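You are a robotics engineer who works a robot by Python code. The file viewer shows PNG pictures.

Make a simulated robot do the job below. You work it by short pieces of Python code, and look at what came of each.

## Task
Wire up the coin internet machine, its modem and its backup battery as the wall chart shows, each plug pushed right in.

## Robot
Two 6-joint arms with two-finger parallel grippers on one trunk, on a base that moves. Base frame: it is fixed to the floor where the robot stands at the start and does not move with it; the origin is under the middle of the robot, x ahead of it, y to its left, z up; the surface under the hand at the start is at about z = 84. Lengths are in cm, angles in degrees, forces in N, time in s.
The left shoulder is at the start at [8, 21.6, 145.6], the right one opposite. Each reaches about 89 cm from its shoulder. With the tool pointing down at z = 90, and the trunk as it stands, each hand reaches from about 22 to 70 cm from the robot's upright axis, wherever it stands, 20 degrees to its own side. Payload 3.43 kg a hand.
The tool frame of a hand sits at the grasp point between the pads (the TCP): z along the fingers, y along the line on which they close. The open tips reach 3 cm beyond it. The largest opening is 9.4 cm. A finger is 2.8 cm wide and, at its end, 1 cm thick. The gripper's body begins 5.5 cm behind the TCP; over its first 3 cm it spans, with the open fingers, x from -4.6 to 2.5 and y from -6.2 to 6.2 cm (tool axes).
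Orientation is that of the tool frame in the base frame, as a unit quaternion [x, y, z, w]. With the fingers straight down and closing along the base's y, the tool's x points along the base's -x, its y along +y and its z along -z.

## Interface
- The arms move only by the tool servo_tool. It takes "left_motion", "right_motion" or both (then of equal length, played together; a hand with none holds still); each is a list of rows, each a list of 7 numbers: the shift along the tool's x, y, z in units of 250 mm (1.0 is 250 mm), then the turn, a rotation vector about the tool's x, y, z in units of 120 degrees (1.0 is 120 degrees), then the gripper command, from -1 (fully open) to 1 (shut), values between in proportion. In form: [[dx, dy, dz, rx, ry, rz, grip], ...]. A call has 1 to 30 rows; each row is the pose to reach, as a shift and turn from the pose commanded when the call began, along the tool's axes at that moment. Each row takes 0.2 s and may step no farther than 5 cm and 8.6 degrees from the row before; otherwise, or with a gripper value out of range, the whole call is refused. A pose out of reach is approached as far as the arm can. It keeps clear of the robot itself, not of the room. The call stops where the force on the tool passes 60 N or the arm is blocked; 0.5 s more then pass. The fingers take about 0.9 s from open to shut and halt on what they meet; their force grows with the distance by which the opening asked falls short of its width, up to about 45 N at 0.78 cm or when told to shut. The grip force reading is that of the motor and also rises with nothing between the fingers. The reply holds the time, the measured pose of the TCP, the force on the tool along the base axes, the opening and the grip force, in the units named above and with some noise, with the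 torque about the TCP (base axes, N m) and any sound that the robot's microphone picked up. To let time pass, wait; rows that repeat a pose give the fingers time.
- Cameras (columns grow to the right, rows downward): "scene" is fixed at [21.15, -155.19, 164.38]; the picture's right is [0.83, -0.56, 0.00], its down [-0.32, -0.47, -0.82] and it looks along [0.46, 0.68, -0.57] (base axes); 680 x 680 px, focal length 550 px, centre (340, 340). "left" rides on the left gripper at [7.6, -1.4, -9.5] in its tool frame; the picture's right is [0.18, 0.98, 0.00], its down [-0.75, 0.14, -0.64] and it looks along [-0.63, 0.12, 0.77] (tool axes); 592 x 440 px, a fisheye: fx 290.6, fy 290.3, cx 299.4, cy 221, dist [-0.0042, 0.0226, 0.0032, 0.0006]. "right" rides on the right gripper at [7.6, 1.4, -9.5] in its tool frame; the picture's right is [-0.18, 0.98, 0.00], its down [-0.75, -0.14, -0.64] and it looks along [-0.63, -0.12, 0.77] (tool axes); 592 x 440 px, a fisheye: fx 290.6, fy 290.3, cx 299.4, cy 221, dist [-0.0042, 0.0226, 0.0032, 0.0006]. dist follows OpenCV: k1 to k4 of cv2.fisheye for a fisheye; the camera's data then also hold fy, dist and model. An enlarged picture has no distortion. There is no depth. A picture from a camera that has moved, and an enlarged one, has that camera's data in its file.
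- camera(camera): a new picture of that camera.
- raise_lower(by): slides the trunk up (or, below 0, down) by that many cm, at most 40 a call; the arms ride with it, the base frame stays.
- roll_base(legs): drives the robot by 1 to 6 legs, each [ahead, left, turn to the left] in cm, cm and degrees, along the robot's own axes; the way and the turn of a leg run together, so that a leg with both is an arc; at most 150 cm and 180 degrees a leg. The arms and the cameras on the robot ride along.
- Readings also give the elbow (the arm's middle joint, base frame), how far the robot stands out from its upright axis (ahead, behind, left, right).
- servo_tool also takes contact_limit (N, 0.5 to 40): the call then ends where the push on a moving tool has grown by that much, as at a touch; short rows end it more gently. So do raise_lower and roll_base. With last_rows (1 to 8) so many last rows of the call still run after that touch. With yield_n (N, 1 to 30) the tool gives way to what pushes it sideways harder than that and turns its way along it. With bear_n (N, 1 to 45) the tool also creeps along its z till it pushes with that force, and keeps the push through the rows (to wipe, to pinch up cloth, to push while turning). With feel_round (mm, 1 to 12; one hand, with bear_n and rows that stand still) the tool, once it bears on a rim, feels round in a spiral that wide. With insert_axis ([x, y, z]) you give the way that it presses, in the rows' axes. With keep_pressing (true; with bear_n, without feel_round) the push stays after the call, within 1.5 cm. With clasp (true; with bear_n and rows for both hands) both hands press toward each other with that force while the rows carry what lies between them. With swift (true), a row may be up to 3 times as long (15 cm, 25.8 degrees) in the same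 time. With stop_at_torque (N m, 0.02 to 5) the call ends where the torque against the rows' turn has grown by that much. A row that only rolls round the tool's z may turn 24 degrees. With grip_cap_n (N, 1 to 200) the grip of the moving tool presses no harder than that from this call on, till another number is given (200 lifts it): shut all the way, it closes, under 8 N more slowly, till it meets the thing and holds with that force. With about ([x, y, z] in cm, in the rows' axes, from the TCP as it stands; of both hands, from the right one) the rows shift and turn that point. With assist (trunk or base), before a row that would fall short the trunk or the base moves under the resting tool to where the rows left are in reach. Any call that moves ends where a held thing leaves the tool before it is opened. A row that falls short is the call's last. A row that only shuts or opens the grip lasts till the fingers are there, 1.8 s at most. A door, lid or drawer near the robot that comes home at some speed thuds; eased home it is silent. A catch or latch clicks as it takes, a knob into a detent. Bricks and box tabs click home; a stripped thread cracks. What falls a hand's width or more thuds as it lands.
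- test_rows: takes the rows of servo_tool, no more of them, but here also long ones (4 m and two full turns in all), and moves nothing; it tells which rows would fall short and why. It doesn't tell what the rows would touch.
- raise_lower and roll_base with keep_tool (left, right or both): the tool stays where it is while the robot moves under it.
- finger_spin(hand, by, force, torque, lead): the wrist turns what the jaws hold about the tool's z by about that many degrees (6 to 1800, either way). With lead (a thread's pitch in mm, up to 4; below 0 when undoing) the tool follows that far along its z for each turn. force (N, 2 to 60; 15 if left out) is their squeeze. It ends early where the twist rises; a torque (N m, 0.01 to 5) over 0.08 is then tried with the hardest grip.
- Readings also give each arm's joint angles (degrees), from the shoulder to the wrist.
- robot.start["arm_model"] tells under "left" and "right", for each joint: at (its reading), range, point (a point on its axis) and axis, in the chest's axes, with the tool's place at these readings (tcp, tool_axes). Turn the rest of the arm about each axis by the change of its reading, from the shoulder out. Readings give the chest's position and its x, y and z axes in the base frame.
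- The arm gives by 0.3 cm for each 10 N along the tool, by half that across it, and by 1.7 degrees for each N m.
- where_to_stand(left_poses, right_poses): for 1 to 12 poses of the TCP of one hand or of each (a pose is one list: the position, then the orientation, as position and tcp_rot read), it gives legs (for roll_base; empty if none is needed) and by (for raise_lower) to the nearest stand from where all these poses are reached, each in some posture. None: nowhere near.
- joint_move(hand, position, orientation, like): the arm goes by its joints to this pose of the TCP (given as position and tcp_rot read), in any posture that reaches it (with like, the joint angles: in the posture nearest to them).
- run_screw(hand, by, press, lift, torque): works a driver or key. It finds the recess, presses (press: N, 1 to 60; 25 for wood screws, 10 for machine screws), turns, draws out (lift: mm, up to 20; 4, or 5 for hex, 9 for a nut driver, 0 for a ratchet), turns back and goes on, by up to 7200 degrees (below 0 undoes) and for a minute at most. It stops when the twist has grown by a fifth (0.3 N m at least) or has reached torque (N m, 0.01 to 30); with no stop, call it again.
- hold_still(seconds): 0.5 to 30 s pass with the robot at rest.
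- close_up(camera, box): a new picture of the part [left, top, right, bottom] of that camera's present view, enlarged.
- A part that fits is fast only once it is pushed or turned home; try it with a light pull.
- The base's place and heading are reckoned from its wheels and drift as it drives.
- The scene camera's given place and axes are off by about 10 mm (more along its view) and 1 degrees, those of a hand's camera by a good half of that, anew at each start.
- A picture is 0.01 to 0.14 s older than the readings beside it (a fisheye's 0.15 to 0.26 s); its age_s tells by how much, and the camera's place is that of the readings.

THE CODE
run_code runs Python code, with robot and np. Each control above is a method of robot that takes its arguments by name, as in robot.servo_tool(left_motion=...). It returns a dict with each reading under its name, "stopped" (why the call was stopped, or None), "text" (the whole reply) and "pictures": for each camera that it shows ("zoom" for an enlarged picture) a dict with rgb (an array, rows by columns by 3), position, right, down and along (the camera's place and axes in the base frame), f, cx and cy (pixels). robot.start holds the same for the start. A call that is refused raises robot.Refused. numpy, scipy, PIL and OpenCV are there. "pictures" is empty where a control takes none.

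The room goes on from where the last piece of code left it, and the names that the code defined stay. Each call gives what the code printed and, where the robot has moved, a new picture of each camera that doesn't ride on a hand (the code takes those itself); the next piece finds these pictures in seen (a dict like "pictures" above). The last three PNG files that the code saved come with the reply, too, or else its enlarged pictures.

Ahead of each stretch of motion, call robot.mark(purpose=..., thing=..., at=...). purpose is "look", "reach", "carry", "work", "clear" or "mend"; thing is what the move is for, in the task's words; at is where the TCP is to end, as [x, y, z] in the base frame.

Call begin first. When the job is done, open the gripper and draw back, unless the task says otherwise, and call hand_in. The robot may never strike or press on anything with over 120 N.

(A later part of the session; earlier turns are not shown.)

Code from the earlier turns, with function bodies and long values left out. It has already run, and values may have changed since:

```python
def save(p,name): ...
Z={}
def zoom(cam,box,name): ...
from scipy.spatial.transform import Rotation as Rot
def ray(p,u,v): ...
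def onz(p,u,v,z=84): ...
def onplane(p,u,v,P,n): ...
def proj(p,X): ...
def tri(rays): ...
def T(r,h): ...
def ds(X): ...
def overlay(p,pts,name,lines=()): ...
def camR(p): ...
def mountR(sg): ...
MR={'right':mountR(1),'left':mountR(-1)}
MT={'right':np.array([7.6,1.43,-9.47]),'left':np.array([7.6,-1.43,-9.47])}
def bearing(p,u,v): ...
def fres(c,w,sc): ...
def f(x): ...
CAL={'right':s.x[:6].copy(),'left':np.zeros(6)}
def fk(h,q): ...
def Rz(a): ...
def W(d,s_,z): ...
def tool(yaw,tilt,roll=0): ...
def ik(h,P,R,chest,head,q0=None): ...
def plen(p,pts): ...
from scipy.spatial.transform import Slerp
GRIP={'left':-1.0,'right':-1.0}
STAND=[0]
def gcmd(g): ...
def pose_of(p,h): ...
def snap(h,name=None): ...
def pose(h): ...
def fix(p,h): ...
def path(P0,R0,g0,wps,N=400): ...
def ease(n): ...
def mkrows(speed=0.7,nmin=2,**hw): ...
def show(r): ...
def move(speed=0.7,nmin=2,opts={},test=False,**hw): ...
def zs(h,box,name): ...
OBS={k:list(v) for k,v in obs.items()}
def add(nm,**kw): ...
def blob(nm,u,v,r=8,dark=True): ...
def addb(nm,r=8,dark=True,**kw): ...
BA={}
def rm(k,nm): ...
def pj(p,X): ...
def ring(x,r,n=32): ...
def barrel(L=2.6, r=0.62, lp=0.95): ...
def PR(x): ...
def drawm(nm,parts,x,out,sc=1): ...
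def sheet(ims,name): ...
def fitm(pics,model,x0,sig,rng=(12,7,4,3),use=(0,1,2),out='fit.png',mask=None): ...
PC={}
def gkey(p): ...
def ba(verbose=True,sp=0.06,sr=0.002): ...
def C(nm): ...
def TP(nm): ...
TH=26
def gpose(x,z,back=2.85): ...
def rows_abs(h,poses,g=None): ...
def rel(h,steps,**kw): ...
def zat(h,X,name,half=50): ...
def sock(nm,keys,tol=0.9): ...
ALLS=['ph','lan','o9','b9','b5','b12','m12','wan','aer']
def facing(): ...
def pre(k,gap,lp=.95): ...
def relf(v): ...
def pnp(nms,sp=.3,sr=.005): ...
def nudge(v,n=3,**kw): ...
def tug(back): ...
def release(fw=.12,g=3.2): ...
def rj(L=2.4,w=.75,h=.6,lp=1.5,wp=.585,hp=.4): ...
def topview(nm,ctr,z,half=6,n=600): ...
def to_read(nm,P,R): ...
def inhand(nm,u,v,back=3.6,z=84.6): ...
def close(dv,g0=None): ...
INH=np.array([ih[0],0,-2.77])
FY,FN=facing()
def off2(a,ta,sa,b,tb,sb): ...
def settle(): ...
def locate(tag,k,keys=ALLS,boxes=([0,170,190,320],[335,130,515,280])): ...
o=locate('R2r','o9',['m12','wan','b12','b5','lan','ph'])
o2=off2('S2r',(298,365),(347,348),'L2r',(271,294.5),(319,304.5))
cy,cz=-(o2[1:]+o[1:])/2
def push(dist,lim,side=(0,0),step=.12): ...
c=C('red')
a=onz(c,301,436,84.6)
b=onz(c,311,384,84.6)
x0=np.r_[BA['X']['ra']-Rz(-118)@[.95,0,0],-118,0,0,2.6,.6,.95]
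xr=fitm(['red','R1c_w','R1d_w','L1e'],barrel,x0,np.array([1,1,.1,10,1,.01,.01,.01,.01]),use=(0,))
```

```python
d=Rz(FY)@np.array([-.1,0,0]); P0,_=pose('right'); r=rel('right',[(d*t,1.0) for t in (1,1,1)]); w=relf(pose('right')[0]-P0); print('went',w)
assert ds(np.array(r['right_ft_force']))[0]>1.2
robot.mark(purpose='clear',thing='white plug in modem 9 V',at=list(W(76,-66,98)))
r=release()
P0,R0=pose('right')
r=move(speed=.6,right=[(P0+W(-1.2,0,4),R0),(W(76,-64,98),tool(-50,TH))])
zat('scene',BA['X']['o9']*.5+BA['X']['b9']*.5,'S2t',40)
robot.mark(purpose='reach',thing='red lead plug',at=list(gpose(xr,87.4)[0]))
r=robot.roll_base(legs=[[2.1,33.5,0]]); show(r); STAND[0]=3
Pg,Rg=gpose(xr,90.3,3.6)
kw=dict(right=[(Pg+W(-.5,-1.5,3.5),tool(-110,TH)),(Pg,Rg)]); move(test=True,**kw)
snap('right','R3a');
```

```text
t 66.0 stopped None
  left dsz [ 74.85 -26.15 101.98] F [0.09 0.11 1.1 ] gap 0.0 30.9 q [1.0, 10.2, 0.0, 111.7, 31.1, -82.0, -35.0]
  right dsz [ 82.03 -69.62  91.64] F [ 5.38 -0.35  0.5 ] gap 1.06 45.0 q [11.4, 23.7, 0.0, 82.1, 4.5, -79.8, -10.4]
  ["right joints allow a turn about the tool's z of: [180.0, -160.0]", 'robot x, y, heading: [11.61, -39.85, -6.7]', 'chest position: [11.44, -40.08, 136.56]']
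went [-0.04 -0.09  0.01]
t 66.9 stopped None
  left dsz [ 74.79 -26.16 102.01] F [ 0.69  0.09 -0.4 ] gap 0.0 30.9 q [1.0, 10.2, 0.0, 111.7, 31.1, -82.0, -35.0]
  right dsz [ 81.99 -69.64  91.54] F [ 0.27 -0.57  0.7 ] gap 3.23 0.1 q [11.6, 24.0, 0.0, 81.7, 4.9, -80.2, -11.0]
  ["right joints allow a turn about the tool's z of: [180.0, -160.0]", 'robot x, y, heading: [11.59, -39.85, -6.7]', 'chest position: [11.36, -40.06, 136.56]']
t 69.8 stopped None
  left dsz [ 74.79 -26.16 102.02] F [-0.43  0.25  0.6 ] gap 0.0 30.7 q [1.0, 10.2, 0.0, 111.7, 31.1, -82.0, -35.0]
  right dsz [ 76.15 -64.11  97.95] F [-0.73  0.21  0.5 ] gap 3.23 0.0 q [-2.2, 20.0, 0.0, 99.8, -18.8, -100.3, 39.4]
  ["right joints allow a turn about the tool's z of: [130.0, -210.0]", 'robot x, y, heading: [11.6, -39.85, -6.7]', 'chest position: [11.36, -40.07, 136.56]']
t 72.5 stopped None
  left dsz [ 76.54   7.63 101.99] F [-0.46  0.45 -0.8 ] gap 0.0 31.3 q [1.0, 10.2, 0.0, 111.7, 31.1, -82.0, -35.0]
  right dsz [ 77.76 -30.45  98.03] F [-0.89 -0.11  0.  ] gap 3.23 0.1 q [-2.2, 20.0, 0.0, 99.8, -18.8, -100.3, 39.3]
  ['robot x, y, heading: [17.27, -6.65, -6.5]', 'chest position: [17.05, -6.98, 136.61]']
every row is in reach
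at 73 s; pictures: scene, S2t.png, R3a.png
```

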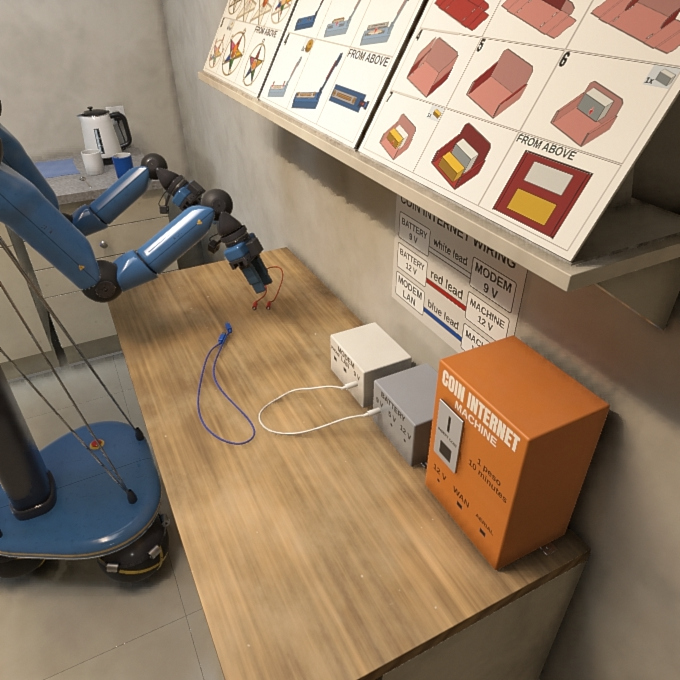

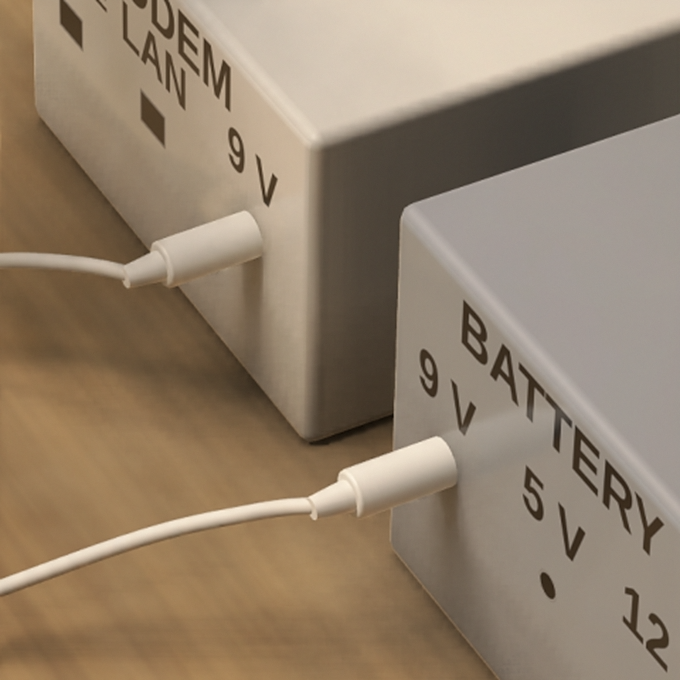

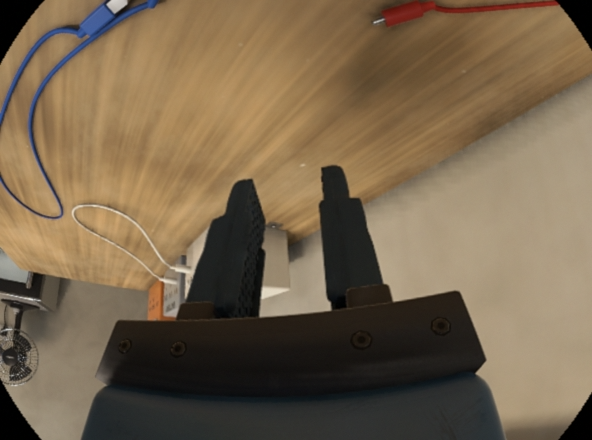

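```python
for k in ('o9','b9'):
    x=fitm(['S2t'],barrel,np.r_[BA['X'][k],FY,0,0,2.6,.6,.95],np.array([1,.03,.03,2,2,.01,.01,.01,.01]),use=(0,2)); print(k,relf(x[:3]-BA['X'][k]))
r=move(speed=.6,**kw); settle()
zs('right',[190,70,370,250],'R3b_w'); zat('scene',xr[:3],'S3b',30)
def seed(nm,u,v,yaw,z=84.6,back=3.6,dims=(2.6,.6,.95)):
    b=onz(C(nm),u,v,z); return np.r_[b+Rz(yaw)@[back,0,0],yaw,0,0,dims]
print(proj(C('R3b_w'),xr[:3]-PR(xr)@[3.6,0,0]))
```

```text
fit dsz [ 85.16 -69.69  89.01] ypr [-6.85  0.68  0.  ] dims [2.6  0.6  0.95] n 75 med 0.21 sd [0.04 0.02 0.02 1.44 1.37 0.01]
o9 [ 0.02  0.   -0.  ]
fit dsz [ 85.14 -79.4   89.02] ypr [-7.37 -0.1  -0.  ] dims [2.6  0.6  0.95] n 74 med 0.44 sd [0.04 0.02 0.03 1.34 1.44 0.01]
b9 [0.03 0.01 0.01]
t 76.3 stopped None
  left dsz [ 76.52   7.3  102.03] F [-0.46 -0.36  0.7 ] gap 0.0 30.6 q [1.0, 10.2, 0.0, 111.7, 31.1, -82.0, -35.0]
  right dsz [ 80.16 -19.68  90.26] F [ 0.25 -0.37 -0.5 ] gap 3.23 0.1 q [-13.9, 45.7, 0.0, 41.6, -20.0, -104.1, 129.1]
  ["right joints allow a turn about the tool's z of: [40.0, -300.0]", 'robot x, y, heading: [17.27, -6.67, -6.5]', 'chest position: [17.03, -7.12, 136.76]']
[291.64 240.46]
at 77 s; pictures: scene, fit.png, R3b_w.png, S3b.png
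```

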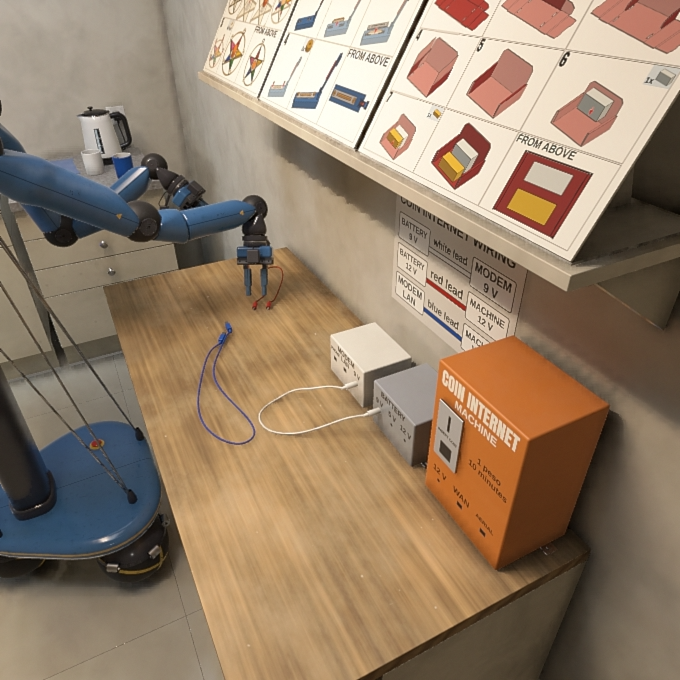

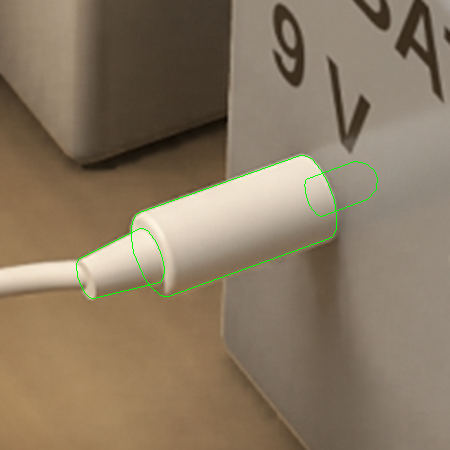

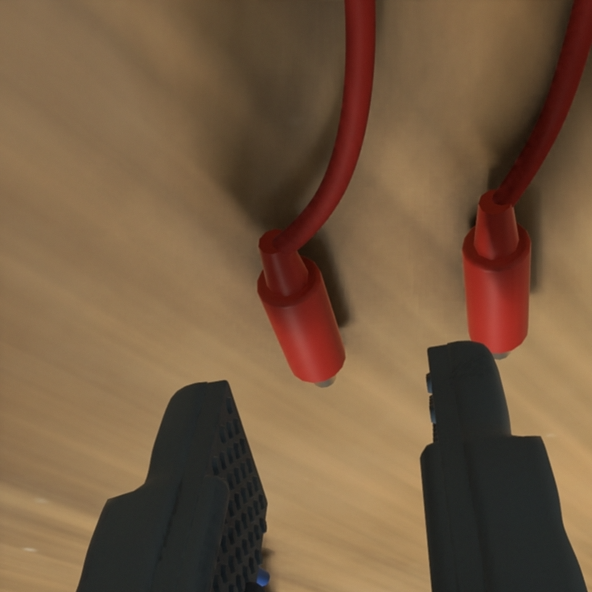

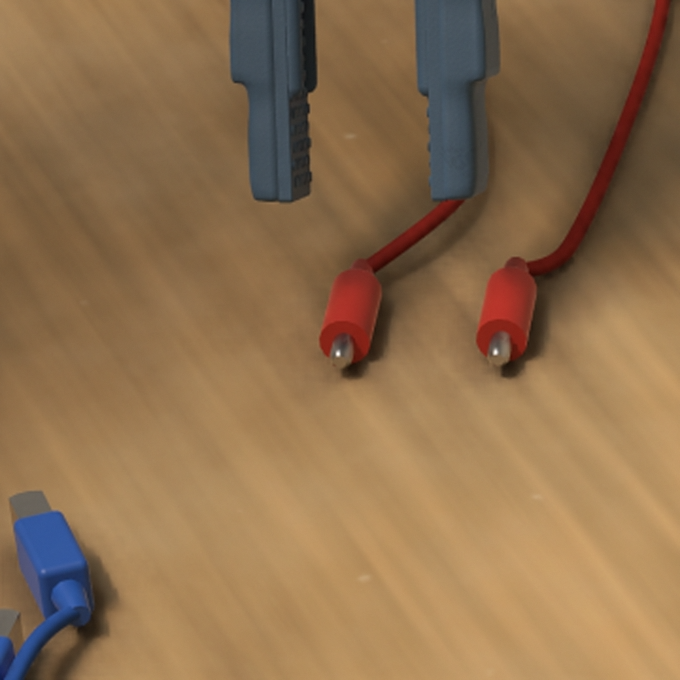

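```python
SIGF=np.array([1,1,.02,8,.3,.01,.01,.01,.01])
x=fitm(['R3b_w'],barrel,seed('R3b_w',276,242,-123.8),SIGF)
print('vs earlier',Rz(-123.8).T@(x[:3]-xr[:3])); xr1=x
def descend(x,back=2.82,z=87.45,g=None):
    P0,R0=pose('right'); Pg,Rg=gpose(x,z,back); sl=Slerp([0,1],Rot.from_matrix([R0,Rg]))
    ps=[(P0+(Pg-P0)*[min(1,t*1.3),min(1,t*1.3),t],sl(min(1,t*1.3)).as_matrix()) for t in (.12,.28,.44,.6,.75,.87,.95,.99,1)]
    r=robot.servo_tool(**rows_abs('right',ps,g),contact_limit=3); show(r); return r
r=descend(xr1)
zs('right',[235,130,355,250],'R3c_w'); zat('left',xr[:3],'L3c',30); print(ds(pose('right')[0]))
```

```text
fit dsz [ 78.14 -22.26  84.6 ] ypr [-124.34   -0.05   -0.  ] dims [2.6  0.6  0.95] n 89 med 0.43 sd [0.03 0.03 0.02 0.41 0.29 0.01]
vs earlier [-0.08 -0.33  0.01]
t 78.9 stopped None
  left dsz [ 76.52   7.3  102.03] F [ 0.15 -0.38 -0.6 ] gap 0.0 31.0 q [1.0, 10.2, 0.0, 111.7, 31.1, -82.0, -35.0]
  right dsz [ 79.41 -19.72  87.5 ] F [-0.32  0.16 -0.1 ] gap 3.23 0.1 q [-14.0, 45.6, 0.0, 36.4, -19.4, -99.4, 131.4]
  ["right joints allow a turn about the tool's z of: [40.0, -300.0]", 'robot x, y, heading: [17.27, -6.67, -6.5]', 'chest position: [17.03, -7.12, 136.76]']
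[ 79.35 -19.58  87.36]
at 79 s; pictures: scene, fit.png, R3c_w.png, L3c.png
```

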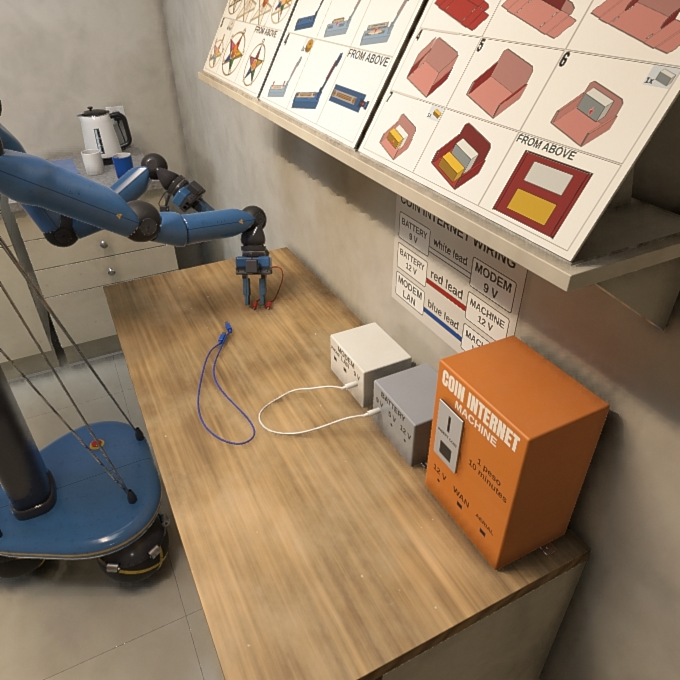

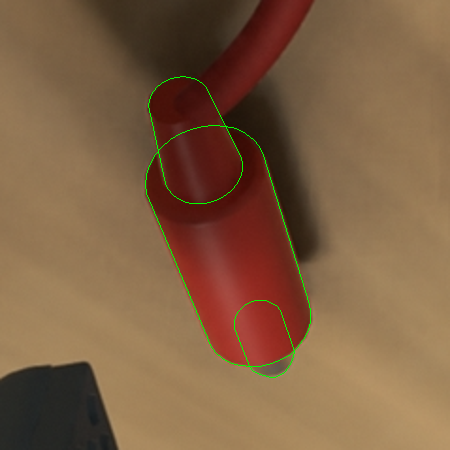

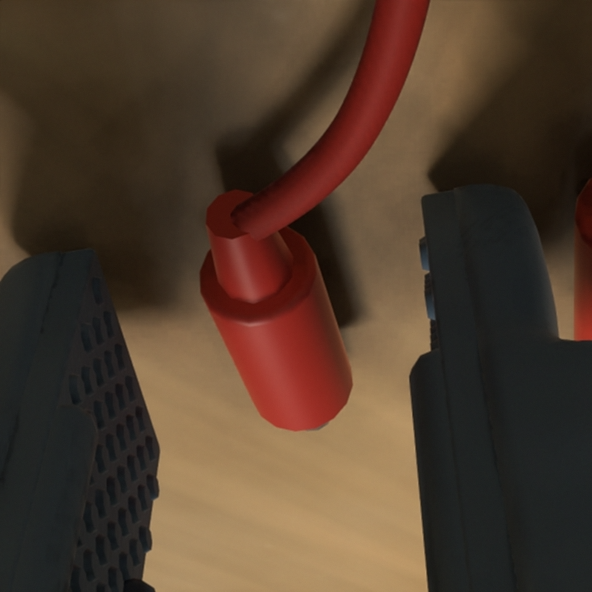

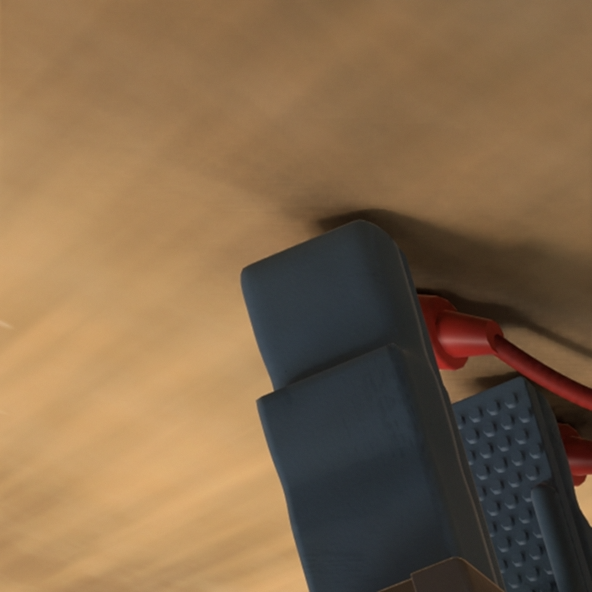

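```python
r=close(np.zeros(3)); zs('right',[235,130,355,250],'R3d_w'); ZG=pose('right')[0][2]; print(ZG)
robot.mark(purpose='carry',thing='red lead plug to battery 12 V',at=list(pre('b12',0,0)[0]))
P0,R0=pose('right')
kw=dict(right=[(P0+W(-.3,-.7,3),R0),(W(79,-26,95),tool(-85,TH)),(W(80,-35,100),tool(-7,TH))]); move(test=True,**kw)
r=move(speed=.7,**kw)
zs('right',[235,130,355,250],'R3e_w'); zoom('scene',[200,230,350,380],'S3e');
```

```text
t 80.7 stopped None
  left dsz [ 76.52   7.3  102.03] F [0.23 1.44 0.  ] gap 0.0 31.0 q [1.0, 10.2, 0.0, 111.7, 31.1, -81.9, -35.0]
  right dsz [ 79.42 -19.79  87.49] F [ 0.73 -1.02  1.1 ] gap 1.07 44.7 q [-14.0, 46.1, 0.0, 35.6, -19.3, -99.3, 132.0]
  ["right joints allow a turn about the tool's z of: [40.0, -300.0]", 'robot x, y, heading: [17.27, -6.67, -6.5]', 'chest position: [17.03, -7.12, 136.76]']
87.56075083698731
every row is in reach
t 85.8 stopped None
  left dsz [ 76.53   7.3  102.02] F [ 0.32 -0.97 -0.4 ] gap 0.0 31.3 q [1.0, 10.2, 0.0, 111.7, 31.1, -82.0, -35.0]
  right dsz [ 79.95 -35.13  99.74] F [ 0.16  0.32 -0.8 ] gap 1.07 45.0 q [11.3, 22.1, 0.0, 100.1, 5.0, -96.6, -9.6]
  ["right joints allow a turn about the tool's z of: [180.0, -160.0]", 'robot x, y, heading: [17.27, -6.67, -6.5]', 'chest position: [17.04, -7.12, 136.76]']
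at 86 s; pictures: scene, R3d_w.png, R3e_w.png, S3e.png
```

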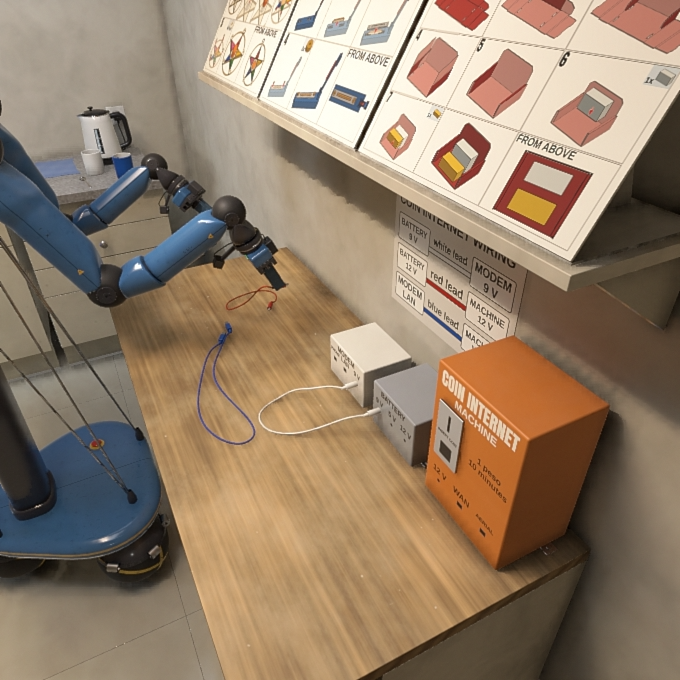

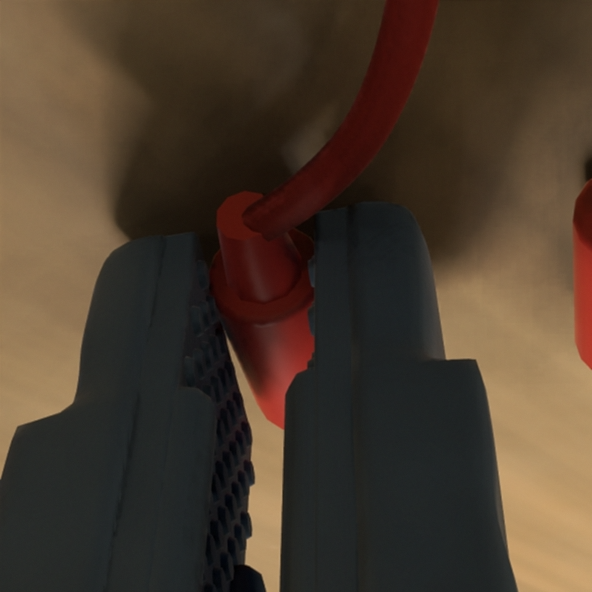

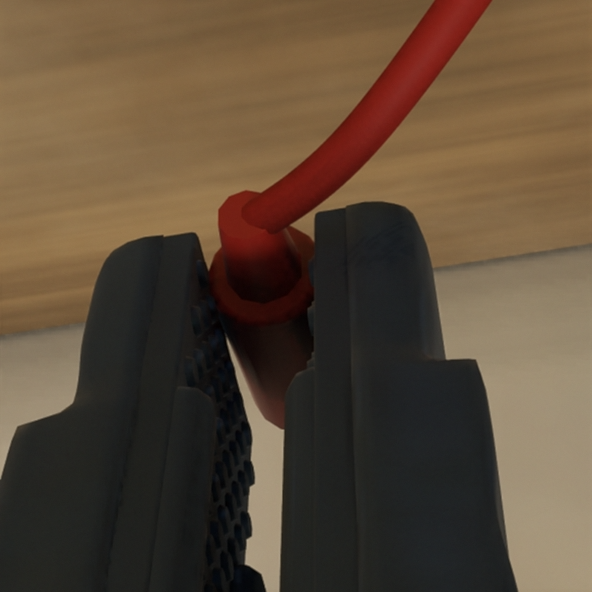

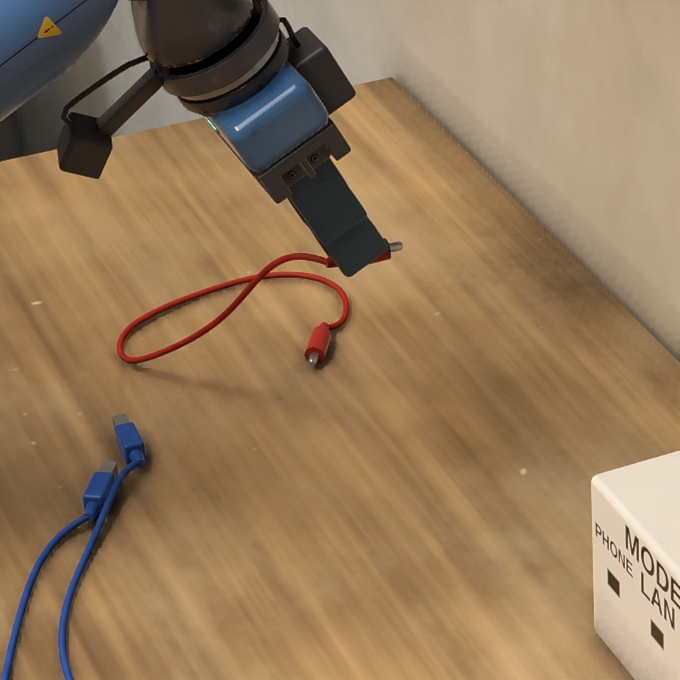

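```python
r=move(speed=.6,right=[(W(82.5,-37,107),tool(-7,TH))])
r=robot.roll_base(legs=[[0,-44,0]]); show(r); STAND[0]=4; settle()
snap('right','R4a'); zs('right',[100,0,300,170],'R4a_0'); zs('right',[300,0,500,170],'R4a_1'); zs('right',[0,60,170,220],'R4a_2'); snap('left','L4a'); zoom('scene',[190,270,380,460],'S4a'); save(Z['R4a'],'R4a.png')
```

```text
t 87.1 stopped None
  left dsz [ 76.52   7.3  102.02] F [-0.47 -0.26 -0.2 ] gap 0.0 31.2 q [1.0, 10.2, 0.0, 111.7, 31.1, -82.0, -35.0]
  right dsz [ 82.28 -37.12 106.91] F [ 0.66  0.38 -0.2 ] gap 1.07 44.7 q [13.1, 31.3, 0.0, 99.2, 5.7, -104.9, -9.8]
  ["right joints allow a turn about the tool's z of: [180.0, -160.0]", 'robot x, y, heading: [17.27, -6.67, -6.5]', 'chest position: [17.03, -7.13, 136.76]']
t 90.4 stopped None
  left dsz [ 76.6  -36.28 101.88] F [-0.01  0.91 -1.  ] gap 0.0 30.6 q [1.0, 10.2, 0.0, 111.7, 31.1, -82.0, -35.0]
  right dsz [ 82.4  -80.88 107.  ] F [-0.94 -0.52  0.7 ] gap 1.07 45.4 q [13.1, 31.3, 0.0, 99.2, 5.7, -104.9, -9.9]
  ['robot x, y, heading: [11.7, -50.59, -6.6]', 'chest position: [11.87, -50.65, 136.64]']
at 91 s; pictures: scene, L4a.png, S4a.png, R4a.png
```

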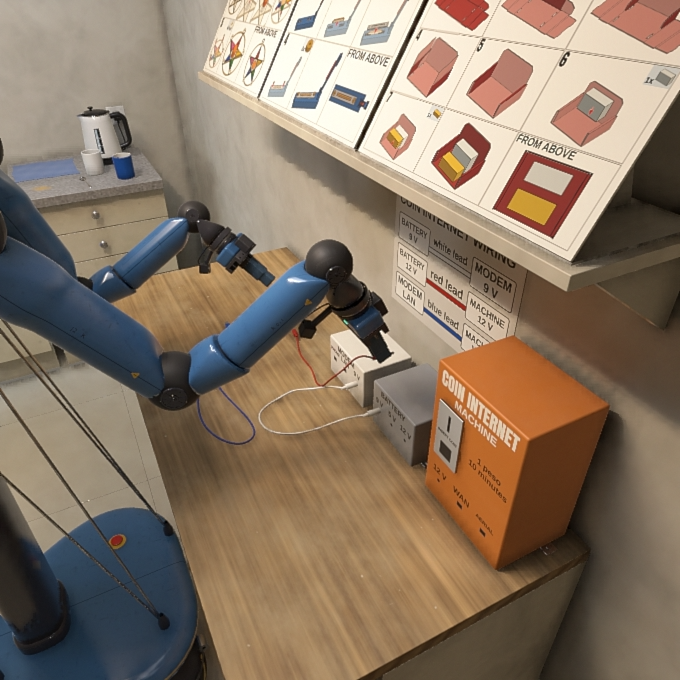

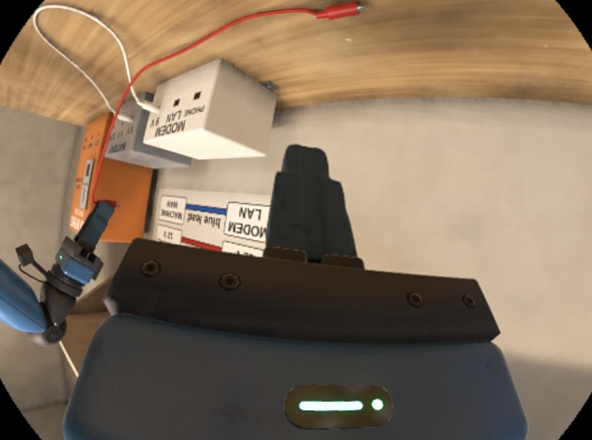

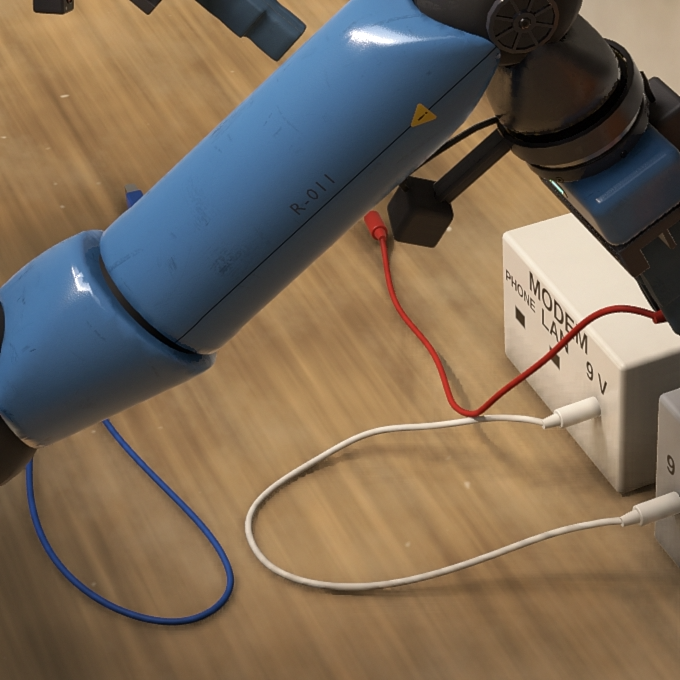

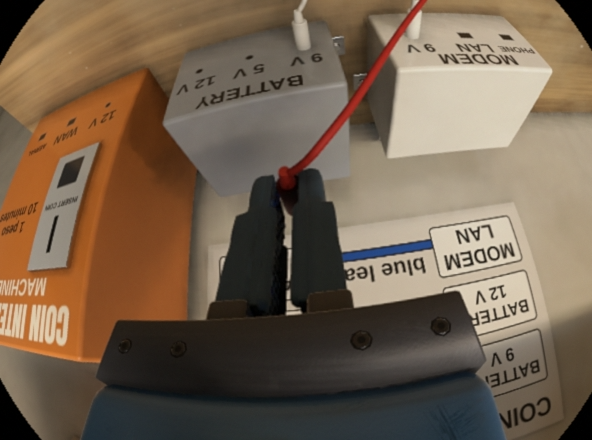

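```python
zs('right',[420,0,560,100],'R4a_1'); zs('left',[140,50,240,150],'L4a_s'); zs('left',[295,0,395,80],'L4a_r')
sock('R4a_0',['b5','b12'],1.3); sock('R4a_1',['lan','ph'],1.3); sock('R4a_2',['m12','wan','aer'],1.3); sock('L4a_s',['ph','lan'],1.3)
pnp(['R4a_0','R4a_1','R4a_2']); pnp(['L4a_s'])
b=onz(C('S4a'),384,237,84.6); zat('scene',b,'S4a_r',25)
xr2=fitm(['S4a_r'],barrel,seed('S4a',384,237,80),SIGF,rng=(20,12,7,4,3))
b=onz(C('L4a'),316,14,84.6);a=onz(C('L4a'),366,6,84.6); print(ds(b),ds(a),np.degrees(np.arctan2(*(a-b)[1::-1])))
def hull_pts(P,R):
    pts=[[x,y,z] for x in (-2,2.5) for y in (-5.3,5.3) for z in (-5.5,-10)]+[[-4.6,y,z] for y in (-2.2,2.2) for z in (-6.3,-10.5)]
    cc=MT['right']+CAL['right'][:3]; pts+=[cc+MR['right']@np.array([a,b,c]) for a in (-1.3,1.3) for b in (-1.3,1.3) for c in (0,-2.6)]
    return np.array([ds(P+R@np.array(q)) for q in pts])
H=hull_pts(*gpose(xr2,87.4)); print(H[H[:,2]<95].round(1))
```

```text
R4a_0 b5 off cm 0.34 [480.3 313.9]
  R4a_0 b12 off cm 0.31 [367. 339.]
  R4a_1 lan off cm 0.39 [100.5 458.4]
  R4a_1 ph off cm 0.42 [193.2 438. ]
  R4a_2 m12 off cm 0.31 [365.  454.5]
  R4a_2 wan off cm 0.31 [305.3 467.6]
  R4a_2 aer off cm 0.3 [248.9 480. ]
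  L4a_s ph off cm 0.28 [370.2 320.1]
  L4a_s lan off cm 0.28 [269.2 344.9]
pose corr [ 0.01 -0.34 -0.01] [ 0.02 -0.01 -0.07] res 0.4 ['m12', 'wan', 'aer', 'b12', 'b5', 'lan', 'ph']
pose corr [0.14 0.02 0.14] [-0.04 -0.04  0.05] res 0.1 ['lan', 'ph']
fit dsz [ 83.75 -37.59  84.6 ] ypr [75.09  0.    0.  ] dims [2.6  0.61 0.95] n 61 med 0.49 sd [0.03 0.07 0.02 0.69 0.3  0.01]
[ 83.21 -41.99  84.6 ] [ 83.66 -37.48  84.6 ] 77.30666511654647
[[ 88.5 -41.8  93.2]
 [ 78.  -40.3  93.2]
 [ 88.  -45.8  91.2]
 [ 77.5 -44.3  91.2]
 [ 80.8 -52.1  90.7]
 [ 80.2 -54.4  91.8]
 [ 81.3 -51.2  93.1]
 [ 80.7 -53.5  94.2]
 [ 78.4 -51.4  90.9]
 [ 77.7 -53.6  92. ]
 [ 78.9 -50.4  93.3]
 [ 78.2 -52.7  94.4]]
at 91 s; pictures: L4a_r.png, S4a_r.png, fit.png
```

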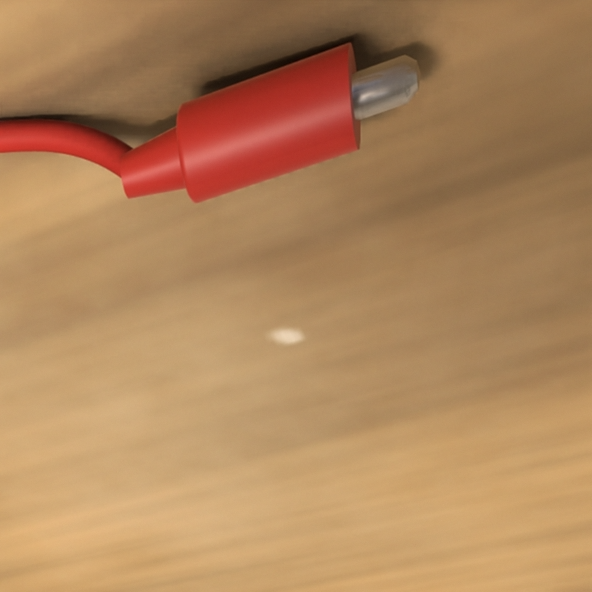

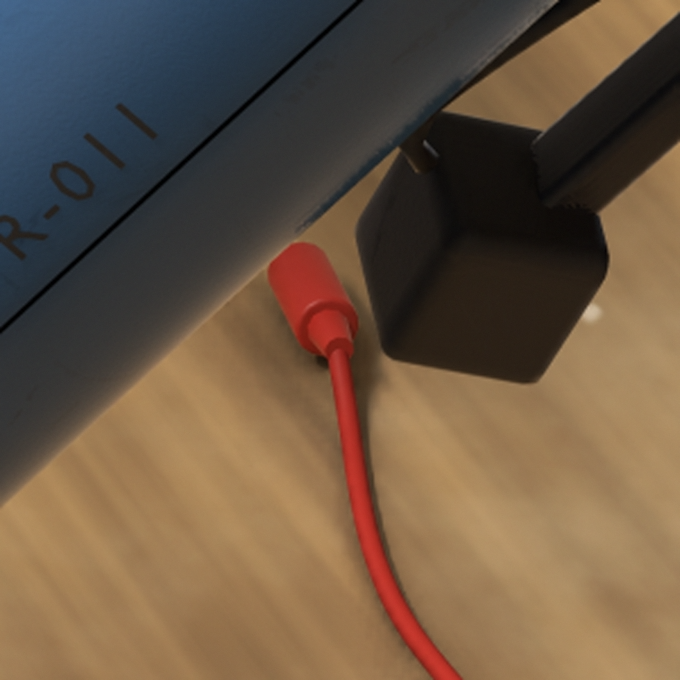

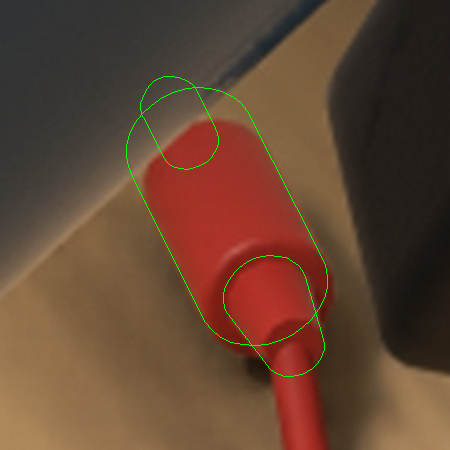

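```python
def inh_from(nm,u,v,zrel,back=3.6):
    c=C(nm); P,R=TP(nm); o,d=ray(c,u,v); M=tool(0,TH)@R.T; o=M@(o-P); d=M@d; return o+d*(zrel-o[2])/d[2]+[back,0,0]
INH=inh_from('R3e_w',244,216,-2.85); print(INH); INH[1]=0
Pp,Rp=to_read('R4a_0',*pre('b12',.6))
r=move(speed=.55,right=[(W(79,-86,100),Rp),(Pp-FN*1.5+[0,0,1.2],Rp),(Pp,Rp)]); settle()
o=locate('R4b','b12',['m12','wan','aer','b5','lan','ph'],([0,170,190,320],[335,130,515,280],[450,110,590,240]))
zs('right',[235,130,355,250],'R4b_w'); zat('scene',BA['X']['b12'],'S4b',22); zat('left',BA['X']['b12'],'L4b',16);
```

```text
[ 2.92  0.09 -2.85]
t 93.0 stopped None
  left dsz [ 76.54 -36.5  102.14] F [-0.15  1.19 -0.2 ] gap 0.0 30.7 q [1.0, 10.2, 0.0, 111.7, 31.1, -82.0, -35.0]
  right dsz [ 80.6  -88.81  91.73] F [ 0.19  0.93 -0.2 ] gap 1.07 44.8 q [22.6, 22.8, 0.0, 83.7, 9.6, -82.2, -21.3]
  ["right joints allow a turn about the tool's z of: [190.0, -150.0]", 'robot x, y, heading: [11.71, -50.62, -6.6]', 'chest position: [11.91, -50.89, 136.61]']
  R4b_0 m12 off cm 0.21 [508.3 265.7]
  R4b_0 wan off cm 0.22 [376.8 284.4]
  R4b_0 aer off cm 0.22 [254.3 301.8]
  R4b_1 b5 off cm 0.26 [111.5 315.5]
pose corr [ 0.05 -0.23  0.05] [ 0.1  -0.02 -0.15] res 0.2 ['m12', 'wan', 'aer', 'b5']
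front rel socket [-1.58  0.04  0.01] rot [ 0.02 -0.09  0.13]
at 93 s; pictures: scene, R4b_w.png, S4b.png, L4b.png
```

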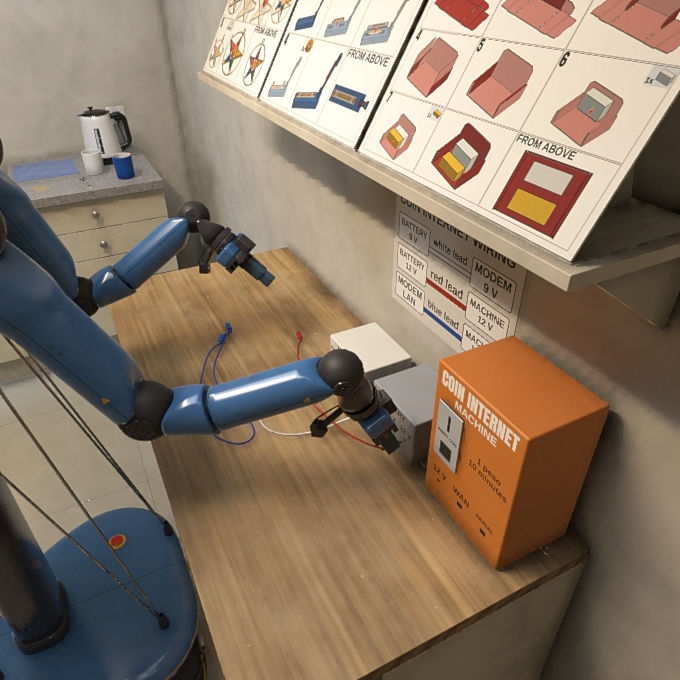

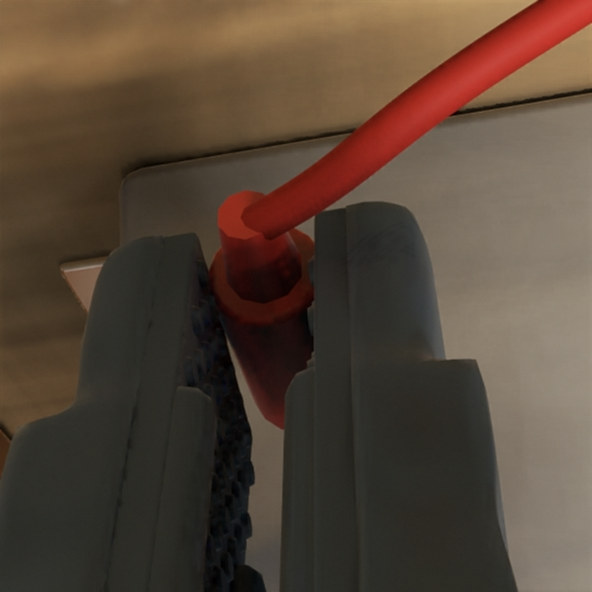

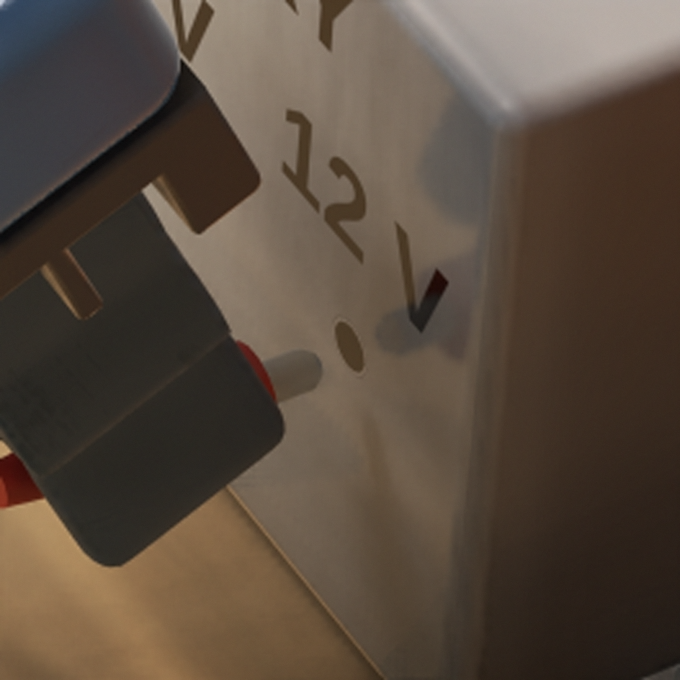

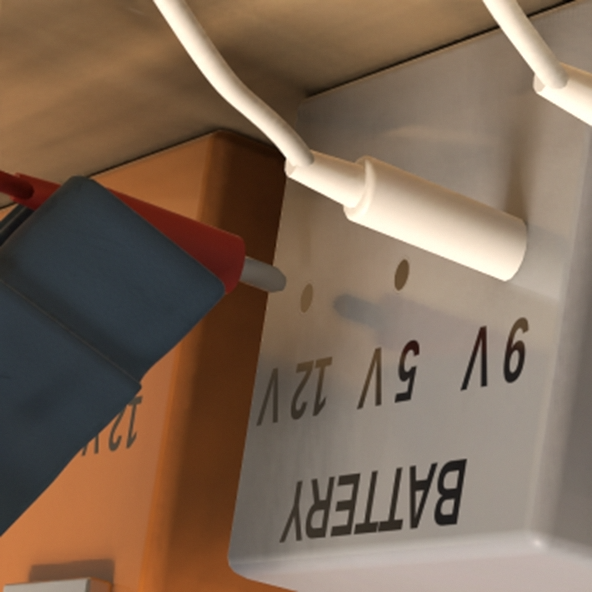

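```python
o2=off2('S4b',(302,371),(349.5,346.5),'L4b',(273,279),(307,297.5))
assert np.abs(o2[1:]-o[1:]).max()<.2
cy,cz=-(o2[1:]*.6+o[1:]*.4)
robot.mark(purpose='work',thing='red plug into battery 12 V',at=list(pre('b12',0,0)[0]))
r=push(1.5+.6,18,(cy,cz))
zs('right',[235,130,355,250],'R4c_w'); zat('scene',BA['X']['b12'],'S4c',22); zat('left',BA['X']['b12'],'L4c',16);
```

```text
tip rel socket [-0.65  0.03 -0.13] [0.13, 0.13] [0.14, 0.14]
t 97.2 stopped None
  left dsz [ 76.44 -36.52 102.15] F [-0.15  0.38  0.4 ] gap 0.0 31.1 q [1.0, 10.2, 0.0, 111.7, 31.1, -81.9, -35.0]
  right dsz [ 81.87 -88.88  91.86] F [-13.38   0.67   1.7 ] gap 1.07 44.9 q [21.9, 25.9, 0.0, 79.2, 9.1, -81.6, -20.8]
  ["right joints allow a turn about the tool's z of: [190.0, -150.0]", 'robot x, y, heading: [11.7, -50.62, -6.6]', 'chest position: [11.59, -50.88, 136.7]', 'heard: snap']
went [1.4  0.01 0.04] torque [0.05, 0.35, 0.03]
at 97 s; pictures: scene, R4c_w.png, S4c.png, L4c.png
```

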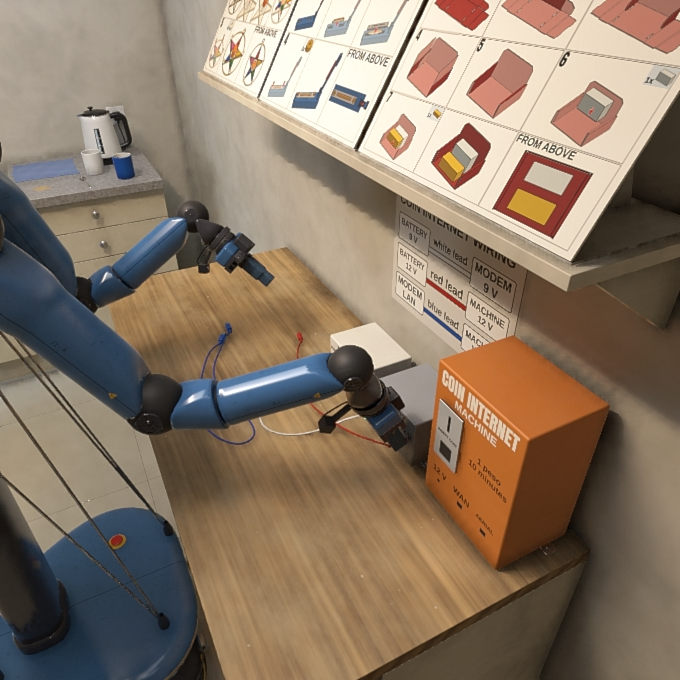

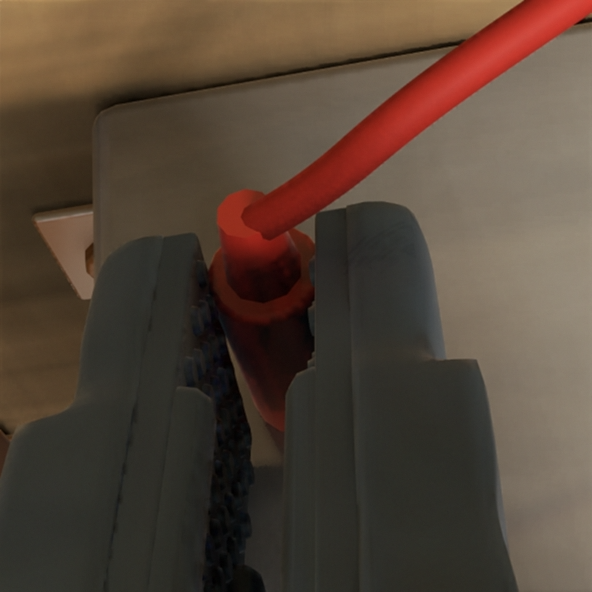

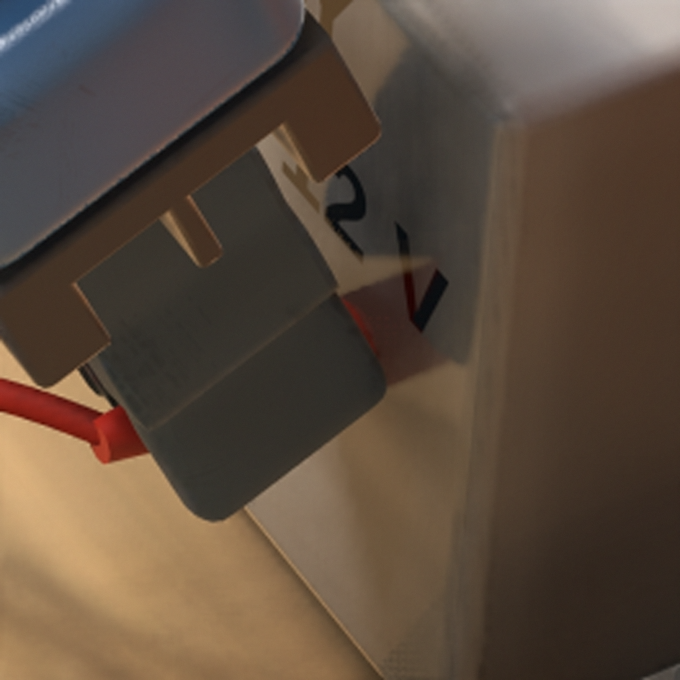

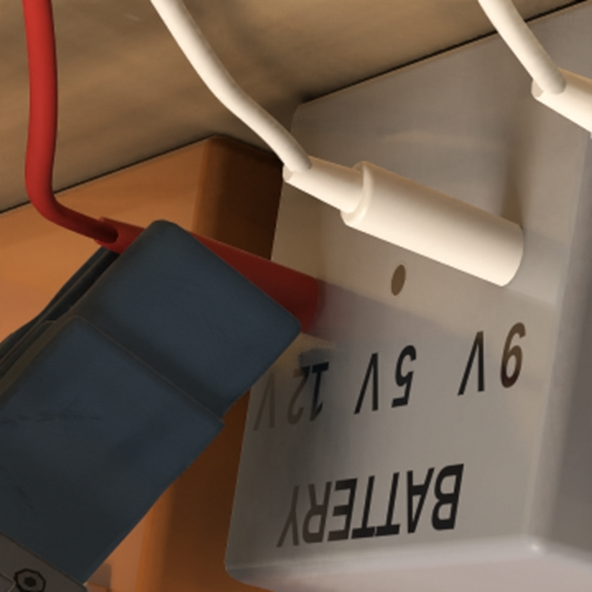

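```python
r=tug(.84); assert ds(np.array(r['right_ft_force']))[0]>1.0
zs('left',[270,0,390,80],'L4d_r'); zat('scene',W(83.5,-41,84.6),'S4d_r',25);
```

```text
t 98.5 stopped None
  left dsz [ 76.72 -36.53 102.01] F [-0.24  0.27 -0.3 ] gap 0.0 30.6 q [1.0, 10.2, 0.0, 111.7, 31.1, -82.0, -35.0]
  right dsz [ 81.89 -88.82  91.72] F [1.69 1.01 0.  ] gap 1.07 45.2 q [22.1, 24.8, 0.0, 80.8, 9.5, -81.0, -21.0]
  ["right joints allow a turn about the tool's z of: [190.0, -150.0]", 'robot x, y, heading: [11.72, -50.62, -6.6]', 'chest position: [11.91, -50.87, 136.71]']
went [-0.11 -0.05  0.03]
at 99 s; pictures: scene, L4d_r.png, S4d_r.png
```

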